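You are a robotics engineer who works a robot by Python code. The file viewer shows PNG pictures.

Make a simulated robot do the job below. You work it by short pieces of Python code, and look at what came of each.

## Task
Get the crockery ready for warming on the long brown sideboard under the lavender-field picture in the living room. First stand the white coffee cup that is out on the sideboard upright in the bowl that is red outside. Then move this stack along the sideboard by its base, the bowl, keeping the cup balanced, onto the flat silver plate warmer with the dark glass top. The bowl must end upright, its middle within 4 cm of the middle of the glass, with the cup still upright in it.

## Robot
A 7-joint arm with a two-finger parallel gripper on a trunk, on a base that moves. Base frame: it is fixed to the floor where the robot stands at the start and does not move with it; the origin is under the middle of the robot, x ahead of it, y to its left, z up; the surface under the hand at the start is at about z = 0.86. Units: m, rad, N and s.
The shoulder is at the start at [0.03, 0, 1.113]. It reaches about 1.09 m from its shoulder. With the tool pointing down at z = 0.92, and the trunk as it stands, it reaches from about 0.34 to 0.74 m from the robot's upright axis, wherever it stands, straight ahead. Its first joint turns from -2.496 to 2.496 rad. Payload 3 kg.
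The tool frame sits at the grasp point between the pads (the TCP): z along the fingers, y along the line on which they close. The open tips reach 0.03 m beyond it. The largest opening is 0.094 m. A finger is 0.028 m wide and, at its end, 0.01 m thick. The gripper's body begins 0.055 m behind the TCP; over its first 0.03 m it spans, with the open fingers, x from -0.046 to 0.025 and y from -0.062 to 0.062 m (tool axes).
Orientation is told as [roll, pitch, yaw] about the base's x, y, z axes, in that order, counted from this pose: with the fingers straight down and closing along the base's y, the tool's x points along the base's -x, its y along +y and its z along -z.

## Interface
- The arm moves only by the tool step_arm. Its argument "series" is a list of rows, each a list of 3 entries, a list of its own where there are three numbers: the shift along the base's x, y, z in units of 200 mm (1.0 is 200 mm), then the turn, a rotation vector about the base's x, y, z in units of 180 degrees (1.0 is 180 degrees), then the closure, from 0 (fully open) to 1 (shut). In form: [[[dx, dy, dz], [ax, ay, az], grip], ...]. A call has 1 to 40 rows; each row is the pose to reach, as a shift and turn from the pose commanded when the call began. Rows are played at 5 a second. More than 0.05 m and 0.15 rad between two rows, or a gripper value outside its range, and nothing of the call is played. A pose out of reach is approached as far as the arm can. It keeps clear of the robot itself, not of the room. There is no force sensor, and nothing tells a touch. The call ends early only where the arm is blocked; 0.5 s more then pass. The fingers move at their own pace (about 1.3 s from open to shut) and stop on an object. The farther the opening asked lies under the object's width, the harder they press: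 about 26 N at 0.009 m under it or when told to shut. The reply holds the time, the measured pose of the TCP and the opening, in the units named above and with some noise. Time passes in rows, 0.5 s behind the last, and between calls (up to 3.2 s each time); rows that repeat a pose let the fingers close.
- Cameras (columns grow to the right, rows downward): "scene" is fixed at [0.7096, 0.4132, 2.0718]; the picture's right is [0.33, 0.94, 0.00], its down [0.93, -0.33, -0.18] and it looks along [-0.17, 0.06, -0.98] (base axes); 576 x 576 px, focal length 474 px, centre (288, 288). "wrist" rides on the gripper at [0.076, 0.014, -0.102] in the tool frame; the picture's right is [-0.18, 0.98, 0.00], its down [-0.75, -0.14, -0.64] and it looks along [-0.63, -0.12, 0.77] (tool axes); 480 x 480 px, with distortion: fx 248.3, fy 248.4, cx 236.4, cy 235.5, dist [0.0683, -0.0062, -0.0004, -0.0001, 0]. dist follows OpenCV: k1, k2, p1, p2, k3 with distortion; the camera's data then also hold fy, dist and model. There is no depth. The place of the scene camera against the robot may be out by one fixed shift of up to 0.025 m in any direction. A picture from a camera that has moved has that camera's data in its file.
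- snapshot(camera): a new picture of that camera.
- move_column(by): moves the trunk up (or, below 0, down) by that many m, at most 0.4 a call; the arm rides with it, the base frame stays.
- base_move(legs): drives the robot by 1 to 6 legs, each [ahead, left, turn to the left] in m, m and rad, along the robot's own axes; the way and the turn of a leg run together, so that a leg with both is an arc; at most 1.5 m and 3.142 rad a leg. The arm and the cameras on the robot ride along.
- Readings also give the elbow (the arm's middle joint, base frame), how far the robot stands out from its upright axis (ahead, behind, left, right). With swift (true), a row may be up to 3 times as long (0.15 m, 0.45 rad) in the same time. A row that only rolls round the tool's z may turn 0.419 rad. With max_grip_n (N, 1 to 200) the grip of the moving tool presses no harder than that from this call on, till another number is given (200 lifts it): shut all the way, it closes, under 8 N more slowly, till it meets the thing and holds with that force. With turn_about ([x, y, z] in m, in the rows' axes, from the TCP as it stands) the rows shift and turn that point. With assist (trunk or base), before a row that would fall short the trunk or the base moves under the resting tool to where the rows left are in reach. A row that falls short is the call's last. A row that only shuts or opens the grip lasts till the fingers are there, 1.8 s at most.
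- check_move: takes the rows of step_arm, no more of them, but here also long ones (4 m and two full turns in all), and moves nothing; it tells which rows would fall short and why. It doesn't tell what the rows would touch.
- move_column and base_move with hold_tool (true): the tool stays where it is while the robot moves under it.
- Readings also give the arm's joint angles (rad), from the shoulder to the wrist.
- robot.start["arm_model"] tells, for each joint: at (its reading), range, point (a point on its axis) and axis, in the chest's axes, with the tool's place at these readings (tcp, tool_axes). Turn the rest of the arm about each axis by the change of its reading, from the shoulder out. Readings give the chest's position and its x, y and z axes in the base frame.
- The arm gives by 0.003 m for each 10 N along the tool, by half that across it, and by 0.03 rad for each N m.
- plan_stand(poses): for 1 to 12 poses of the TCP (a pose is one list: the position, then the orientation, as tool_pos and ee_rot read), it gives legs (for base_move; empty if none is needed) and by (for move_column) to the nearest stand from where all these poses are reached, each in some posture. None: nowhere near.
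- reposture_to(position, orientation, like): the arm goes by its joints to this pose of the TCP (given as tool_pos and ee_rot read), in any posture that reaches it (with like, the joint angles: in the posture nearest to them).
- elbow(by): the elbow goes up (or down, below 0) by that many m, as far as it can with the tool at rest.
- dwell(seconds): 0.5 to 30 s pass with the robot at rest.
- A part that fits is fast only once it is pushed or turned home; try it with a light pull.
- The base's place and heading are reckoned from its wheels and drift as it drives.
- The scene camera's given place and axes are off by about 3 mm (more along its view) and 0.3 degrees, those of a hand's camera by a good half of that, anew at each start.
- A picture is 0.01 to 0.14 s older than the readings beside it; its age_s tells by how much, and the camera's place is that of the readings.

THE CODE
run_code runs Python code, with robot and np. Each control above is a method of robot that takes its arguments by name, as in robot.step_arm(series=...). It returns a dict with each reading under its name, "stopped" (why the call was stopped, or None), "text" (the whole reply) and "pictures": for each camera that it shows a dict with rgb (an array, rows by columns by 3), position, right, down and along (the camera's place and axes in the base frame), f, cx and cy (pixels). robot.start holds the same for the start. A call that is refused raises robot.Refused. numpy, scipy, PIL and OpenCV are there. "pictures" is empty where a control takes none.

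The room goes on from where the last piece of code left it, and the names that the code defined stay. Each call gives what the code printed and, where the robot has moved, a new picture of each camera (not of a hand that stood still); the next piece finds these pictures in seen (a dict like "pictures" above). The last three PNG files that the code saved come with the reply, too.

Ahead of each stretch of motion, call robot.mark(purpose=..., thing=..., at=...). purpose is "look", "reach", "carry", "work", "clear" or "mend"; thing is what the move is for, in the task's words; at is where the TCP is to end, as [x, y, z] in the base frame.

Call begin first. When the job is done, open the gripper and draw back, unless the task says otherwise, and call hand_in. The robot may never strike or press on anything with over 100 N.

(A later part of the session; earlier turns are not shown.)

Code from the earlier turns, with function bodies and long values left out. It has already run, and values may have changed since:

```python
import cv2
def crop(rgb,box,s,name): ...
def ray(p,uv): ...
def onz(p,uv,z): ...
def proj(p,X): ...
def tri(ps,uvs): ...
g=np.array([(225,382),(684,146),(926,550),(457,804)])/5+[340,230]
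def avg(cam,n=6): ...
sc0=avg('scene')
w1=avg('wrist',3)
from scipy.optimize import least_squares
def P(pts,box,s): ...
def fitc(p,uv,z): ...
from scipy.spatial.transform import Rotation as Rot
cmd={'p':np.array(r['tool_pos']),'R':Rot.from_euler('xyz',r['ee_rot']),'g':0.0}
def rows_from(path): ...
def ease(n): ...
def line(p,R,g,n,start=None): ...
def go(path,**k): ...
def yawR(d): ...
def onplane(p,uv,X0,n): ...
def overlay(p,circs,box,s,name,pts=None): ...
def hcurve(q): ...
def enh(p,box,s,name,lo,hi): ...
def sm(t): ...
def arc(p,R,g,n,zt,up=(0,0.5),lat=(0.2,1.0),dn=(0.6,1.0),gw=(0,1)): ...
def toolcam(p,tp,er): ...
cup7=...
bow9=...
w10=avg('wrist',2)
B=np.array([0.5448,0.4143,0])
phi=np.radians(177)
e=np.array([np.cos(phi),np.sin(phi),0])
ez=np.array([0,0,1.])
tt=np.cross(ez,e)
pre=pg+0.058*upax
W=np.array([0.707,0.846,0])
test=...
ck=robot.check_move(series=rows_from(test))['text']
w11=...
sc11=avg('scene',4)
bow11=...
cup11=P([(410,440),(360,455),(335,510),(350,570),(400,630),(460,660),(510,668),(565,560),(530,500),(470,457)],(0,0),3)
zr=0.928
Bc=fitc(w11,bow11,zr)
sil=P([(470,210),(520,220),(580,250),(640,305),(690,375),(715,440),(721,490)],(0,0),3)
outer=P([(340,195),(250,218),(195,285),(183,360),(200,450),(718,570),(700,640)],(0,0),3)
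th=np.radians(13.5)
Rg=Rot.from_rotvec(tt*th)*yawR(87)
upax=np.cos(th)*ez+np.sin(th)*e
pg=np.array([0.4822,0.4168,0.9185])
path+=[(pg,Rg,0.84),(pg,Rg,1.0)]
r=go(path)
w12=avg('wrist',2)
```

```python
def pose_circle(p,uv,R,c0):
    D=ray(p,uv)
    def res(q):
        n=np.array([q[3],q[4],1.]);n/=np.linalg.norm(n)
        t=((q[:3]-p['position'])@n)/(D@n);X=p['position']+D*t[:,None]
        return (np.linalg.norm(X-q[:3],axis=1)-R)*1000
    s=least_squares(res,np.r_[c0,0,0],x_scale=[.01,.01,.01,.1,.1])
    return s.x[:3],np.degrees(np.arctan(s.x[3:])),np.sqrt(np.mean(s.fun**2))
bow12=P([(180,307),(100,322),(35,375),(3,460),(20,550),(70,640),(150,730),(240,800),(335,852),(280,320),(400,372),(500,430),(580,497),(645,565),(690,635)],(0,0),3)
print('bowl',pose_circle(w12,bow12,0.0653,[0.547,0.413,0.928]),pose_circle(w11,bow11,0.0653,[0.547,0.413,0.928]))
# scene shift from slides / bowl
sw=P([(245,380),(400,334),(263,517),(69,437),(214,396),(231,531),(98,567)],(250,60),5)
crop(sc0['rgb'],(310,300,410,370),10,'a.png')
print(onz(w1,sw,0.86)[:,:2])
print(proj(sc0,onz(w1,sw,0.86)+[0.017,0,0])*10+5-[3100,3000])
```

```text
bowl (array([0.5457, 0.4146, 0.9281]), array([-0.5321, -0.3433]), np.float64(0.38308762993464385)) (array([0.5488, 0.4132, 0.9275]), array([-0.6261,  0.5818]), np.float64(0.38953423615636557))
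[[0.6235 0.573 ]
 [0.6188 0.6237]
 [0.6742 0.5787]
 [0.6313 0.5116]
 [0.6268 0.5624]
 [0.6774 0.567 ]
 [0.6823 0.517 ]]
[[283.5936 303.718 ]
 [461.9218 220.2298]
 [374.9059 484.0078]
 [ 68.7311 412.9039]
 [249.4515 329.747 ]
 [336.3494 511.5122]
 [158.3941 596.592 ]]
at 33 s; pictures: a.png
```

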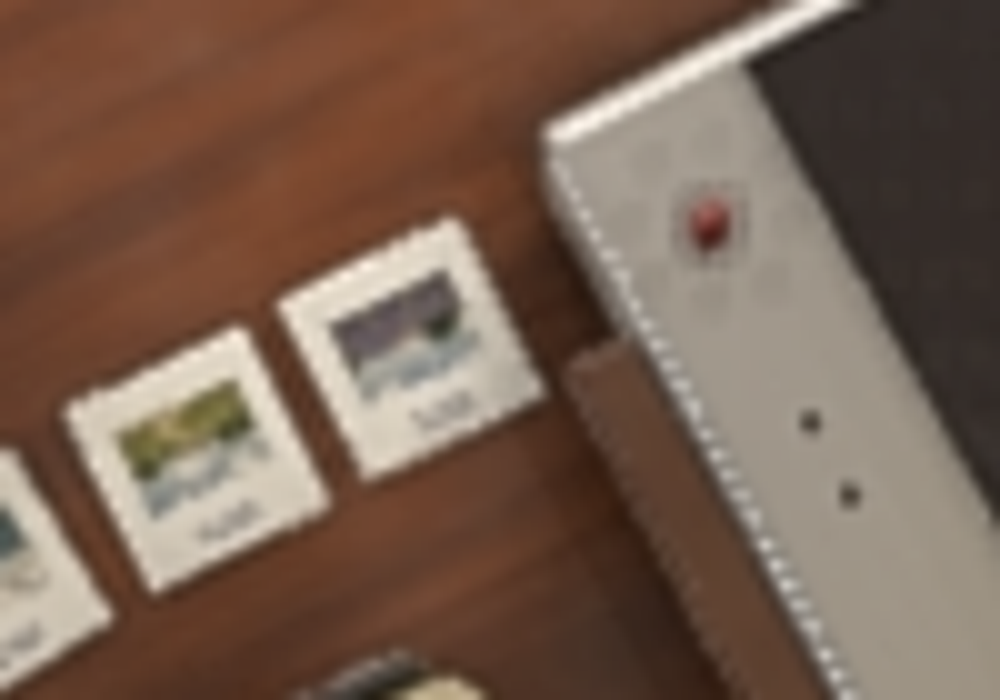

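```python
ss=P([(277,300),(455,213),(367,483),(62,408),(243,324),(331,508),(153,594)],(310,300),10)
d=(onz(w1,sw,0.86)-onz(sc0,ss,0.86)).mean(0);print('shift',d)
scc=dict(sc0);scc['position']=sc0['position']+d
print('glass corner',tri([w1,scc],[P([(708,283)],(250,60),5),P([(745,67)],(310,300),10)]))
print('lamp',tri([w1,scc],[P([(612,433)],(250,60),5),P([(709,220)],(310,300),10)]))
print('body corner',tri([w1,scc],[P([(516,324)],(250,60),5),P([(555,135)],(310,300),10)]))
print('viewer lamp',tri([w1,scc],[P([(20,944)],(250,60),5),P([(645,797)],(0,0),2)]))
for z in (0.89,0.90,0.91):
    G=onz(scc,g-0.5,z);print(z,G[:,:2].ravel(),G.mean(0))
print('viewer',onz(scc,P([(615,775),(710,733),(760,828),(668,878)],(0,0),2),0.92))
# glass edges seen in w1
for z in (0.89,0.90,0.91): print(z,onz(w1,P([(708,283),(680,640),(1140,140),(870,828),(1140,775)],(250,60),5),z)[:,:2].ravel())
```

```text
shift [-0.0156  0.0012  0.    ]
glass corner (array([0.61  , 0.6996, 0.8964]), [np.float64(0.0004674375628732013), np.float64(0.00046743756287319214)])
lamp (array([0.6435, 0.6736, 0.9111]), [np.float64(0.00035419972414912535), np.float64(0.00035419972414910383)])
body corner (array([0.6104, 0.648 , 0.8948]), [np.float64(0.0004685206871421136), np.float64(0.0004685206871423798)])
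viewer lamp (array([0.7633, 0.4702, 0.9762]), [np.float64(0.0007856963086302735), np.float64(0.0007856963086302846)])
0.89 [0.6095 0.7022 0.5746 0.9693 0.8045 0.9993 0.8405 0.7319] [0.7073 0.8507 0.89  ]
0.9 [0.6102 0.6998 0.5756 0.9647 0.8035 0.9943 0.8393 0.7292] [0.7072 0.847  0.9   ]
0.91 [0.611  0.6973 0.5766 0.96   0.8026 0.9894 0.838  0.7265] [0.707  0.8433 0.91  ]
viewer [[0.7312 0.4492 0.92  ]
 [0.7229 0.5733 0.92  ]
 [0.8457 0.5891 0.92  ]
 [0.8624 0.4672 0.92  ]]
0.89 [0.6122 0.7033 0.737  0.7199 0.5989 0.8079 0.8417 0.8089 0.8327 0.8976]
0.9 [0.6085 0.6982 0.7303 0.7145 0.5955 0.8003 0.8324 0.8013 0.8237 0.8879]
0.91 [0.6048 0.6931 0.7237 0.709  0.5922 0.7927 0.8232 0.7936 0.8147 0.8781]
at 33 s; pictures: none, as the robot has not moved
```

```python
robot.mark(purpose="carry",thing="bowl that is red outside, with the cup in it",at=[0.643,0.850,0.955])
r=go(line(pg+[0,0,0.018],Rg,1.0,5))
w13=avg('wrist',2)
crop(w13['rgb'],(0,0,360,300),3,'a.png')
```

```text
time_s: 34.4
tool_pos: [0.4811, 0.4173, 0.9378]
ee_rot: [-0.229, 0.001, 1.518]
grip_width: 0.0082
joint angles: [0.339, 0.276, -0.093, 0.564, -0.721, -0.079, -0.976]
elbow: [0.4114, 0.4464, 1.3903]
joints allow a turn about the tool's z of: [6.283, -2.967]
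trunk travel left (down, up): [-0.205, 0.185]
robot x, y, heading: [0.0219, 0.539, -0.002]
stands out: [0.497, 0.27, 0.244, 0.241]
chest position: [0.0233, 0.5381, 1.199]
chest axes: [[1.0, 0.0019, -0.0027], [-0.0019, 1.0, 0.0003], [0.0027, -0.0003, 1.0]]
stopped None err [-0.0011  0.0005  0.0013]
wrist pos sd [0. 0. 0.]
at 34 s; pictures: scene, wrist, a.png
```

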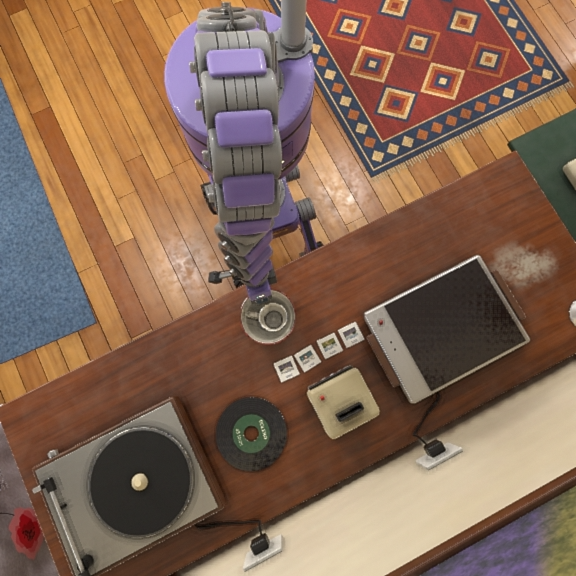

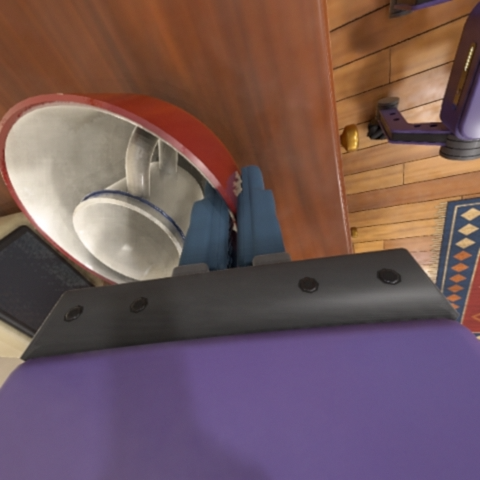

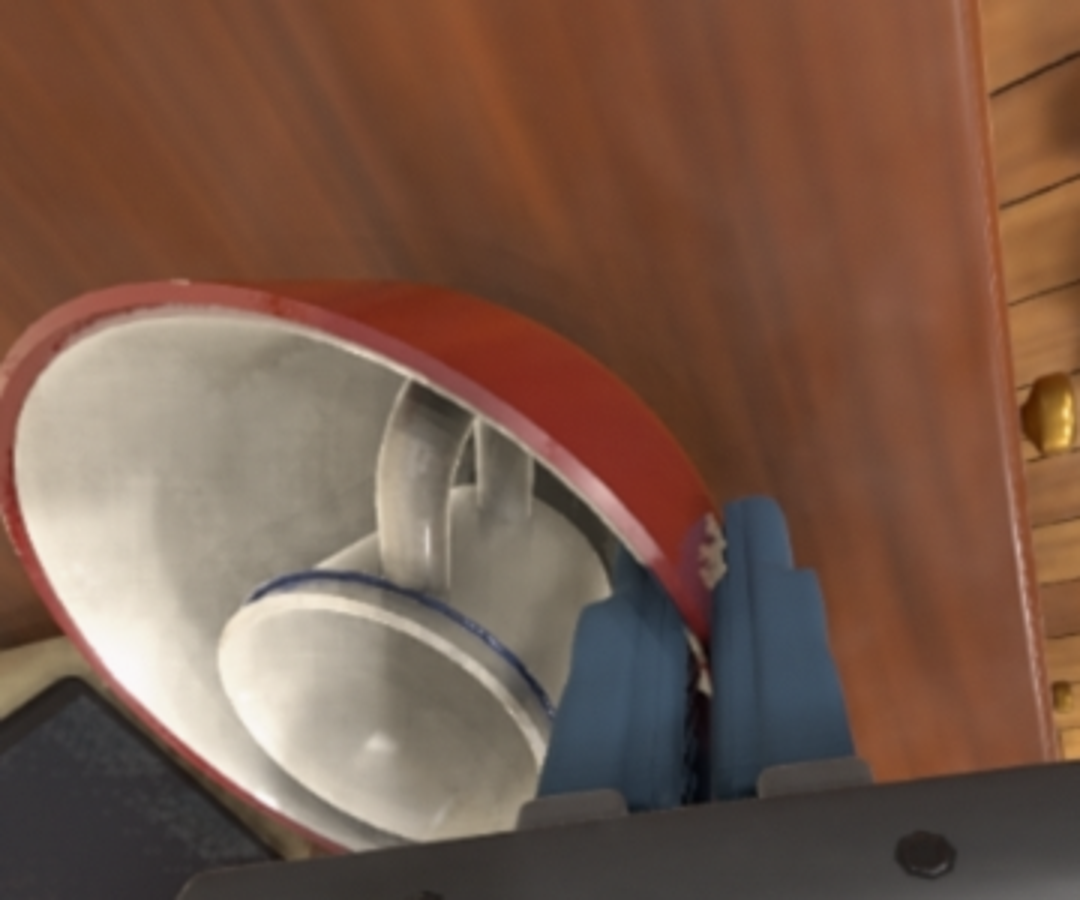

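```python
def refine(p,uv0,half=5):
    # red -> white edge along the normals of the given rim points
    a=p['rgb'].astype(float);red=(a[...,0]-a[...,1])/(a[...,0]+a[...,1]+1)
    from scipy.ndimage import map_coordinates as mc
    el=cv2.fitEllipse(uv0.astype(np.float32));c=np.array(el[0]);A=Rot.from_euler('z',el[2],degrees=True).as_matrix()[:2,:2]
    M=A@np.diag(1/np.array(el[1])**2)@A.T;out=[]
    for u_ in uv0:
        n=M@(u_-c);n/=np.linalg.norm(n);s=np.arange(-half,half,0.1)
        v=mc(red,[(u_[1]+s*n[1]),(u_[0]+s*n[0])],order=1,mode='nearest');k=np.argmax(v>0.15)
        out.append(u_+s[k]*n)
    return np.array(out)
for nm,w in (('before',w12),('lifted',w13)):
    print(nm,pose_circle(w,refine(w,bow12[:-1],7),0.0653,[0.547,0.413,0.93]))
print(r['tool_pos'])
```

```text
before (array([0.5622, 0.4163, 0.9131]), array([-7.1234, -1.3958]), np.float64(2.041350519522898))
lifted (array([0.5474, 0.4151, 0.9433]), array([ 1.4401, -0.5995]), np.float64(1.08280920887527))
[0.4811, 0.4173, 0.9378]
at 34 s; pictures: none, as the robot has not moved
```

```python
bow13=P([(180,306),(105,322),(42,370),(15,455),(28,545),(80,635),(160,725),(250,798),(350,850),(280,319),(400,370),(500,428),(580,495),(645,565),(690,635)],(0,0),3)
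print(pose_circle(w13,bow13,0.0653,[0.547,0.413,0.94]))
Gm=np.array([0.707,0.848]); 
end=np.array([Gm[0]-0.0638,Gm[1]+0.0015,0.9185+0.0365])
Rc=Rot.from_rotvec(tt*np.radians(15.0))*yawR(87)
p0=cmd['p'].copy();n=28;path=[]
for t in np.arange(1,n+1)/n:
    s=sm((t-0.04)/0.92);ctrl=np.array([p0[0],0.76])
    xy=(1-s)**2*p0[:2]+2*s*(1-s)*ctrl+s*s*end[:2]
    z=p0[2]+(0.995-p0[2])*sm(t/0.38)+(end[2]+0.016-0.995)*sm((t-0.75)/0.25)
    path.append((np.r_[xy,z],Rot.from_rotvec((Rc*Rg.inv()).as_rotvec()*sm(t/0.3))*Rg,1.0))
print(np.array([np.r_[q[0][0]+0.064,q[0][1],q[0][2]-0.0585] for q in path])[::2])
print(robot.check_move(series=rows_from(path+[(end,Rc,1.0)]))['text'])
```

```text
(array([0.5467, 0.4155, 0.9431]), array([ 0.5667, -0.0244]), np.float64(0.4409214148638923))
[[0.5462 0.4168 0.8795]
 [0.5462 0.4272 0.8893]
 [0.5468 0.4579 0.9046]
 [0.549  0.5033 0.9206]
 [0.5542 0.5575 0.9328]
 [0.5636 0.6149 0.9365]
 [0.5776 0.6706 0.9365]
 [0.5963 0.7209 0.9365]
 [0.6188 0.7633 0.9365]
 [0.6433 0.7968 0.9365]
 [0.6674 0.8213 0.9365]
 [0.6881 0.8376 0.9317]
 [0.7023 0.8467 0.9219]
 [0.7072 0.8495 0.9138]]
every row is in reach
at 34 s; pictures: scene, wrist
```

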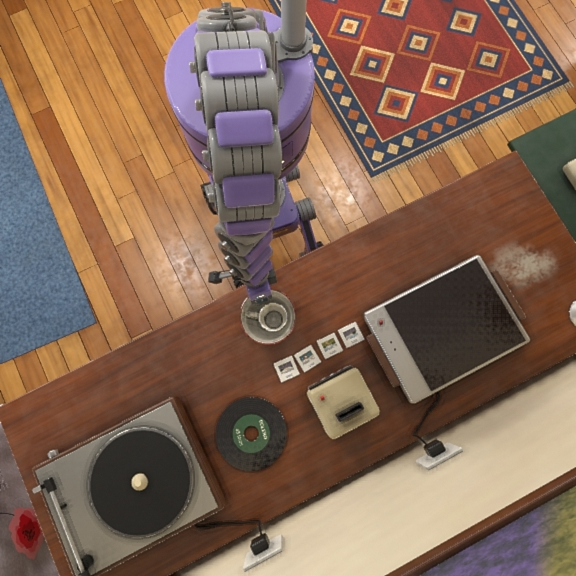

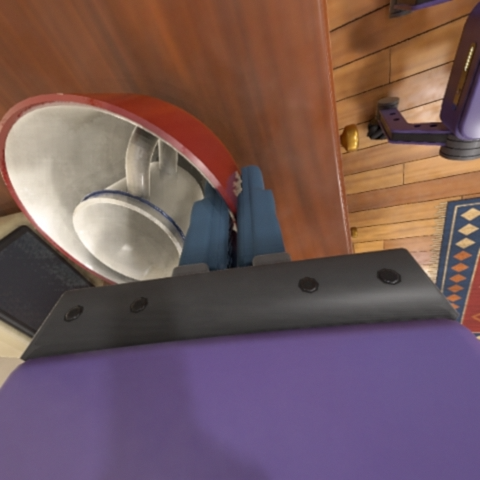

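```python
Rc=Rot.from_rotvec(tt*np.radians(14.6))*yawR(87)
path=[(q[0],Rot.from_rotvec((Rc*Rg.inv()).as_rotvec()*sm((i+1)/n/0.3))*Rg,1.0) for i,q in enumerate(path)]
robot.mark(purpose="carry",thing="bowl that is red outside, with the cup in it",at=list(end))
r=go(path)
w14=avg('wrist',2); sc14=avg('scene',2)
crop(w14['rgb'],(0,0,360,300),3,'a.png')
crop(sc14['rgb'],(340,230,560,430),5,'b.png')
```

```text
time_s: 41.1
tool_pos: [0.6422, 0.85, 0.9722]
ee_rot: [-0.256, 0.001, 1.522]
grip_width: 0.0083
joint angles: [-0.614, 0.384, 0.07, 0.283, -0.309, 0.216, -0.81]
elbow: [0.4409, 0.7709, 1.3659]
joints allow a turn about the tool's z of: [3.84, -2.094]
trunk travel left (down, up): [-0.205, 0.185]
robot x, y, heading: [0.0219, 0.5389, -0.002]
stands out: [0.658, 0.268, 0.377, 0.241]
chest position: [0.0228, 0.5421, 1.1997]
chest axes: [[1.0, 0.0019, -0.0032], [-0.0019, 1.0, -0.003], [0.0032, 0.003, 1.0]]
stopped None err [-0.001   0.0005  0.0012]
wrist pos sd [0. 0. 0.]
scene pos sd [0. 0. 0.]
at 41 s; pictures: scene, wrist, a.png, b.png
```

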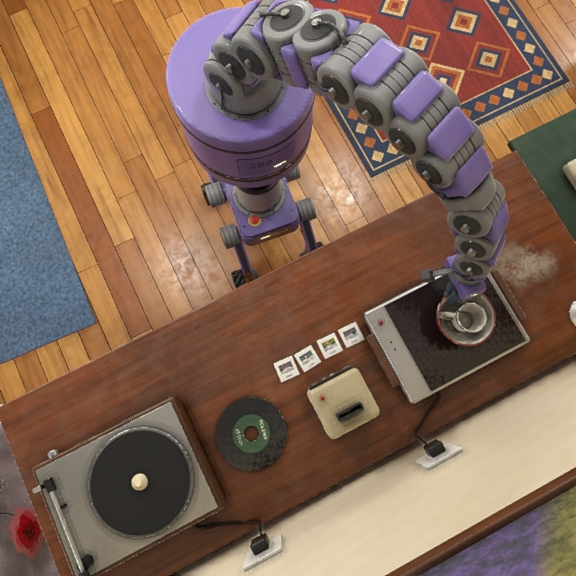

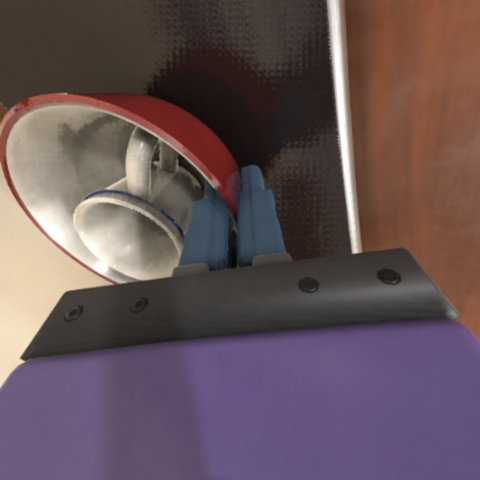

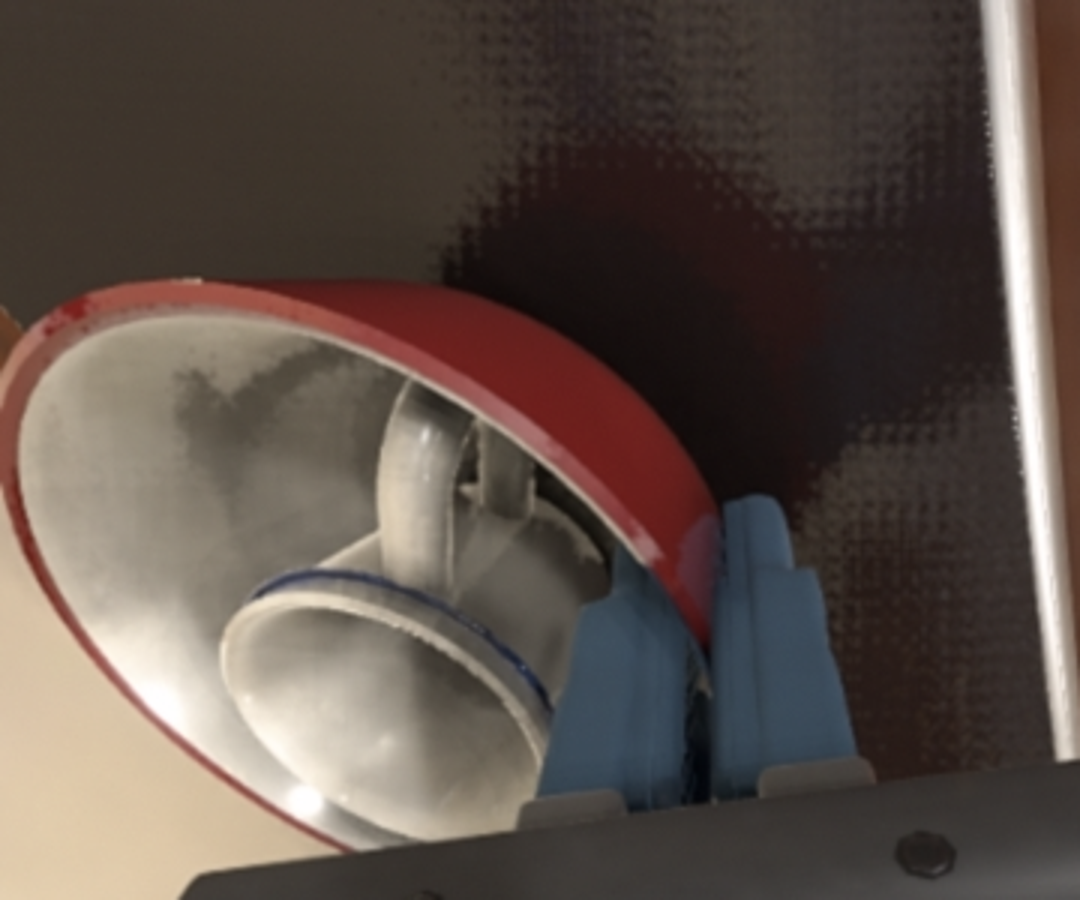

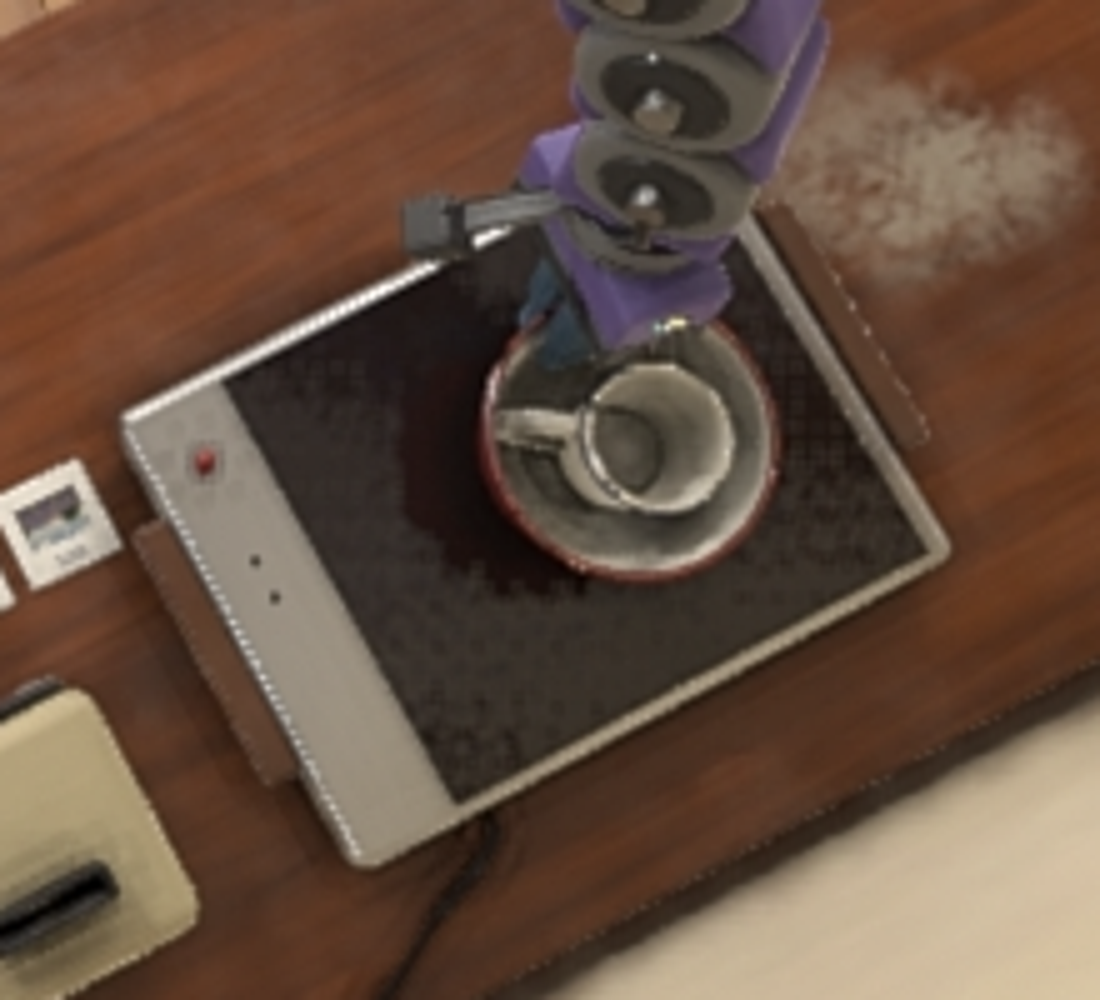

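```python
bow14=P([(180,306),(108,322),(45,370),(18,455),(31,545),(82,635),(163,725),(253,798),(353,850),(280,319),(400,370),(500,428),(580,495),(645,565),(690,635)],(0,0),3)
pc=pose_circle(w14,bow14,0.0653,[0.707,0.848,0.98]);print(pc)
rim=P([(775,440),(735,535),(640,573),(545,540),(492,440),(510,360),(735,335)],(340,230),5)
print('scene rim',fitc(scc,rim,pc[0][2]))
edge=P([(985,50),(1003,270),(1025,520),(1055,740)],(0,0),3)
for z in (0.89,0.8965,0.90,0.905):
    G=onz(scc,g-0.5,z);a=G[1]-G[0];a/=np.linalg.norm(a);nn=np.array([a[1],-a[0],0])
    print(z,(onz(w14,edge,z)-G[0])@nn)
```

```text
(array([0.7076, 0.8479, 0.9783]), array([-0.7222, -0.0784]), np.float64(0.44729829141294314))
scene rim [0.7003 0.8511 0.066  0.0011]
0.89 [0.0007 0.0011 0.002  0.0015]
0.8965 [0.0004 0.0007 0.0017 0.0012]
0.9 [0.0002 0.0006 0.0015 0.001 ]
0.905 [-0.      0.0003  0.0012  0.0007]
at 41 s; pictures: none, as the robot has not moved
```

```python
r=go(line(end+[0.001,-0.0005,0],Rot.from_rotvec(tt*np.radians(14.3))*yawR(87),1.0,6))
w15=avg('wrist',2)
crop(w15['rgb'],(0,0,360,300),3,'a.png')
```

```text
time_s: 42.4
tool_pos: [0.6442, 0.8499, 0.9623]
ee_rot: [-0.267, -0.006, 1.524]
grip_width: 0.0082
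joint angles: [-0.611, 0.391, 0.066, 0.283, -0.312, 0.208, -0.803]
elbow: [0.4424, 0.7741, 1.3586]
joints allow a turn about the tool's z of: [4.189, -2.094]
trunk travel left (down, up): [-0.205, 0.185]
robot x, y, heading: [0.0219, 0.5389, -0.002]
stands out: [0.657, 0.269, 0.377, 0.241]
chest position: [0.0207, 0.5422, 1.1992]
chest axes: [[1.0, 0.002, -0.0014], [-0.002, 1.0, -0.0024], [0.0014, 0.0024, 1.0]]
stopped None err [0.     0.0009 0.0073]
wrist pos sd [0. 0. 0.]
at 42 s; pictures: scene, wrist, a.png
```

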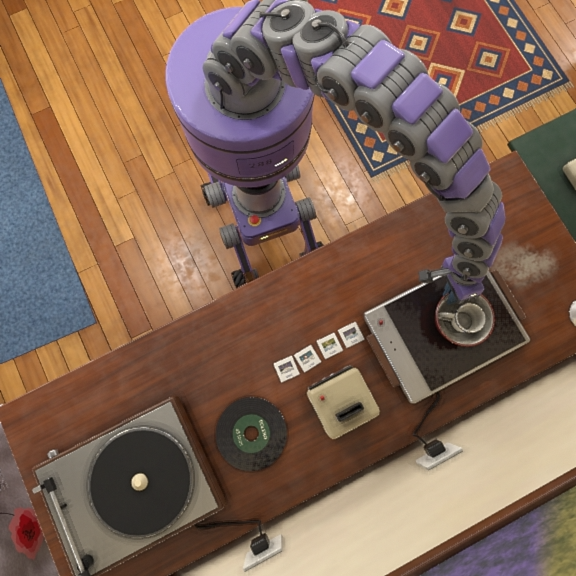

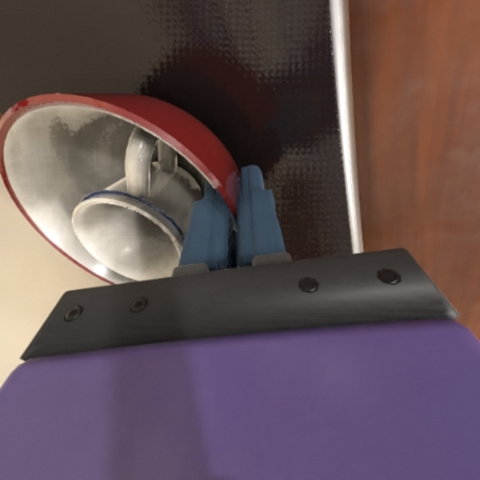

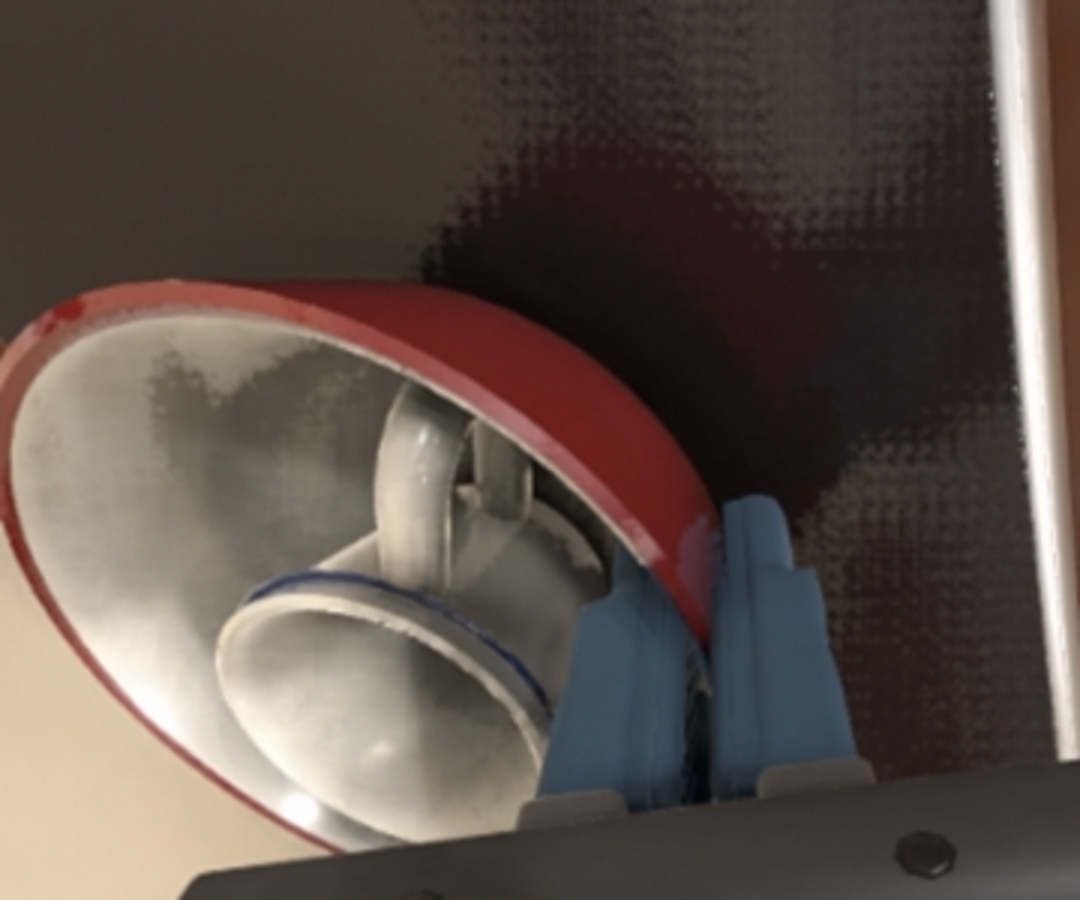

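```python
Rr=cmd['R'];upr=Rr.apply(ez);p1=cmd['p']+[0,0,0.0045]
fin=p1+0.10*upr+np.array([-0.09,-0.02,0.04])
robot.mark(purpose="clear",thing="bowl that is red outside",at=list(fin))
path=[(p1,Rr,0.92),(p1,Rr,0.76)]
n=14
for t in np.arange(1,n+1)/n:
    path.append((p1+0.10*upr*sm(t/0.7)+np.array([-0.09,-0.02,0.04])*sm((t-0.4)/0.6),Rr,0.76*(1-sm((t-0.45)/0.4))))
r=go(path)
w16=avg('wrist',2); sc16=avg('scene',4)
crop(w16['rgb'],(0,0,300,300),3,'a.png')
crop(sc16['rgb'],(340,230,560,430),5,'b.png')
```

```text
time_s: 46.2
tool_pos: [0.5275, 0.8297, 1.0977]
ee_rot: [-0.248, -0.002, 1.518]
grip_width: 0.0939
joint angles: [-0.616, 0.222, 0.002, 0.424, -0.278, 0.199, -0.686]
elbow: [0.347, 0.748, 1.4987]
joints allow a turn about the tool's z of: [4.189, -2.618]
trunk travel left (down, up): [-0.205, 0.185]
robot x, y, heading: [0.0219, 0.539, -0.002]
stands out: [0.574, 0.269, 0.358, 0.241]
chest position: [0.0221, 0.5433, 1.2]
chest axes: [[1.0, 0.0019, -0.0021], [-0.0019, 1.0, -0.0024], [0.0021, 0.0024, 1.0]]
stopped None err [-0.002  -0.0006  0.0013]
wrist pos sd [0. 0. 0.]
scene pos sd [0. 0. 0.]
at 46 s; pictures: scene, wrist, a.png, b.png
```

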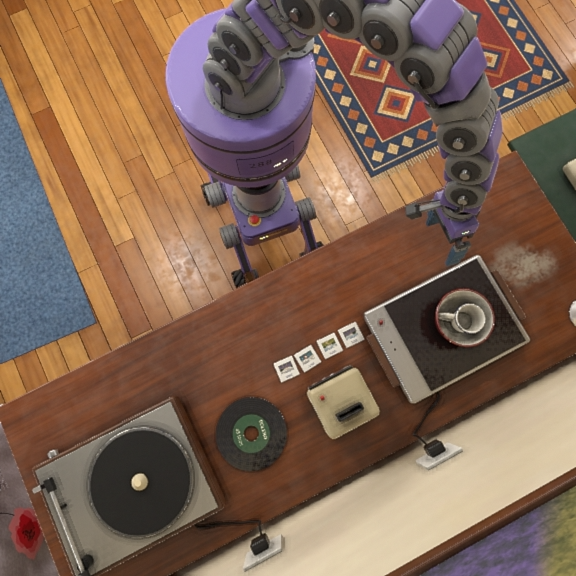

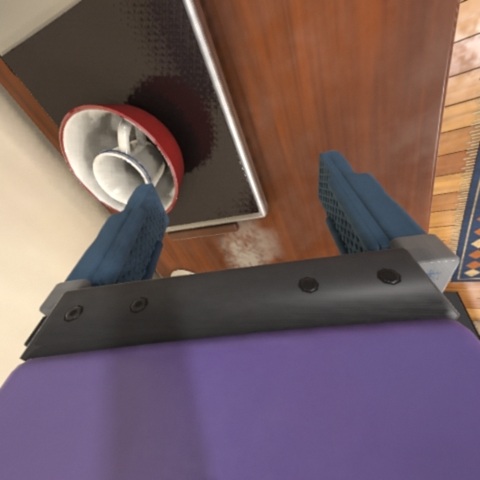

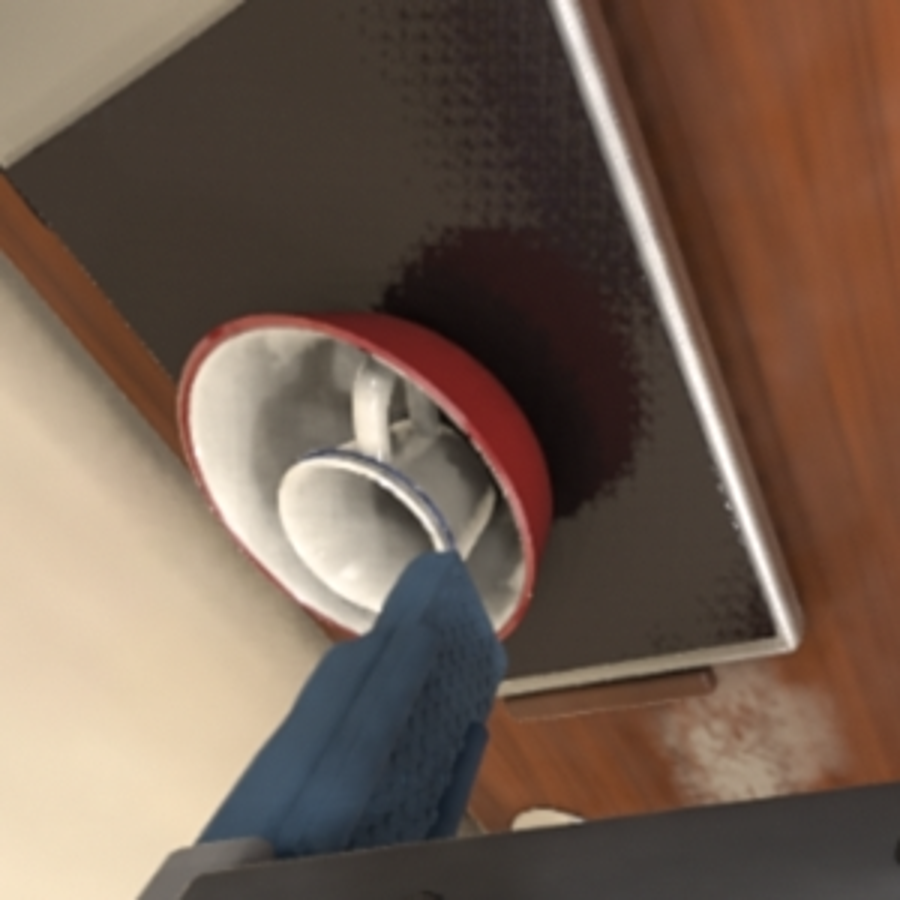

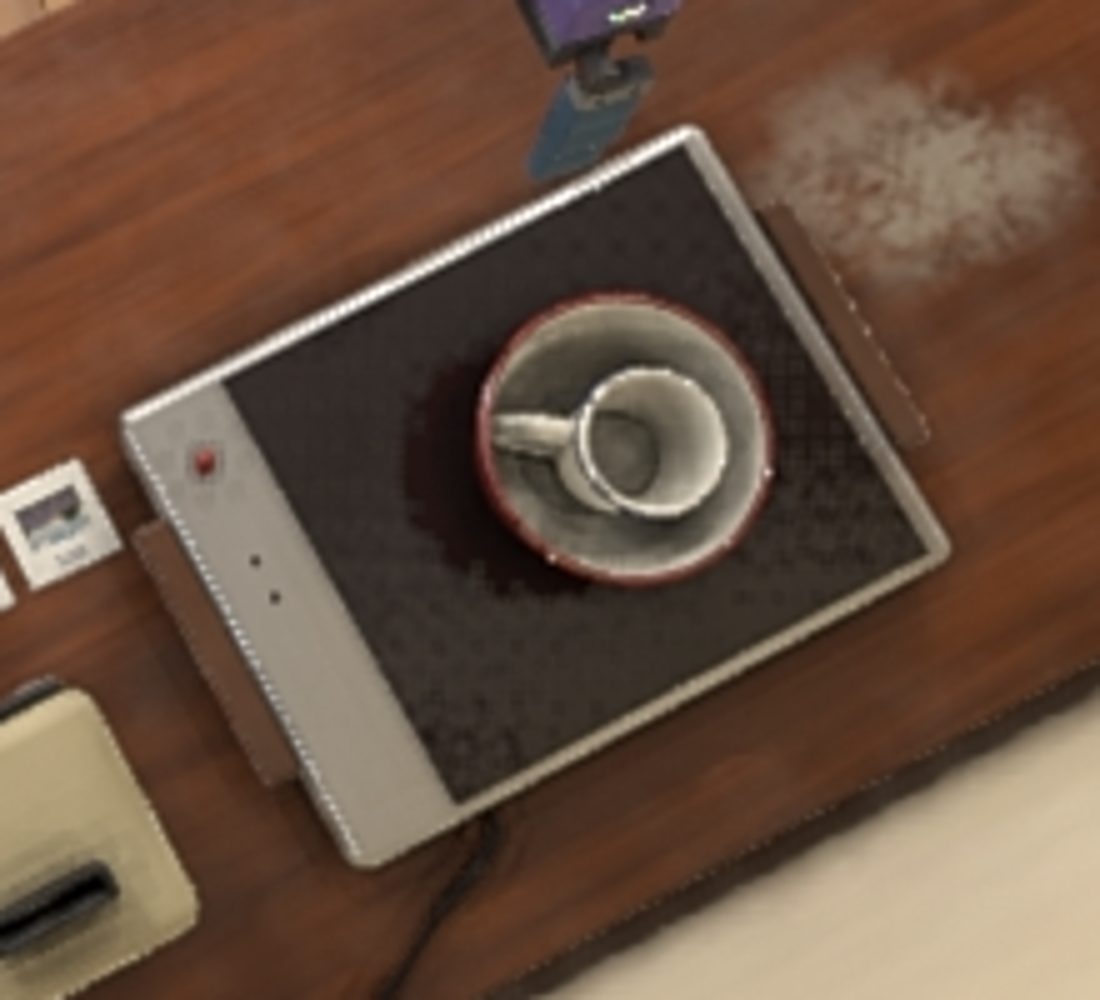

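```python
rim=P([(625,303),(720,340),(765,440),(728,533),(635,575),(535,535),(490,440),(525,343)],(340,230),5)
f=fitc(scc,rim,0.969);Gc=onz(scc,g-0.5,0.90).mean(0);print('scene: bowl',f,'glass',Gc,'off',np.linalg.norm(f[:2]-Gc[:2]))
b16=P([(270,327),(215,350),(190,410),(205,480),(250,550),(310,605),(360,634),(505,622),(526,575),(515,510),(470,440),(410,380),(340,340)],(0,0),3)
c16=P([(330,460),(295,470),(281,505),(298,555),(340,592),(375,610),(445,545),(425,508),(380,473)],(0,0),3)
print('bowl',pose_circle(w16,b16,0.0653,[0.707,0.848,0.97]));print('cup',pose_circle(w16,c16,0.0333,[0.71,0.86,0.97]))
gc=onz(w16,P([(8,168),(776,635)],(0,0),3),0.90);print('glass by wrist',gc.mean(0))
dif=np.abs(sc16['rgb'].astype(float)-sc0['rgb']).mean(2)
crop(np.clip(dif*4,0,255).astype(np.uint8),(0,0,576,576),2,'a.png')
```

```text
scene: bowl [0.7021 0.8508 0.0642 0.0009] glass [0.7072 0.847  0.9   ] off 0.006286742705256361
bowl (array([0.7101, 0.8479, 0.9703]), array([-0.0088,  0.0748]), np.float64(0.44333925115421535))
cup (array([0.7162, 0.8589, 0.9696]), array([-4.9303, -0.3468]), np.float64(0.37780653223812094))
glass by wrist [0.7134 0.8436 0.9   ]
at 46 s; pictures: a.png
```

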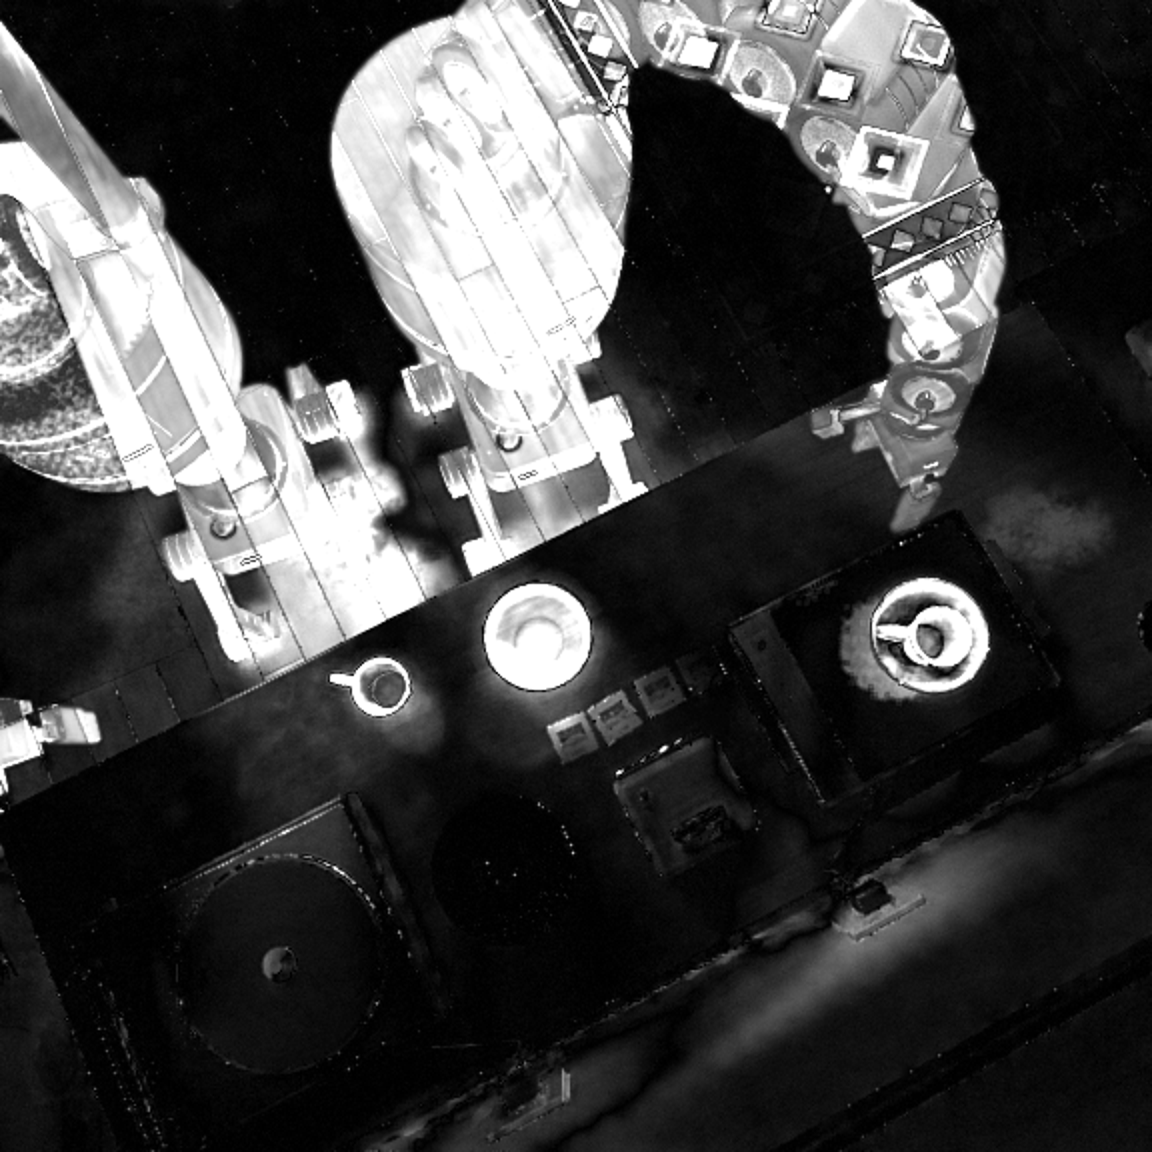

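Request:
hand_in()

```text
Handed in.
```

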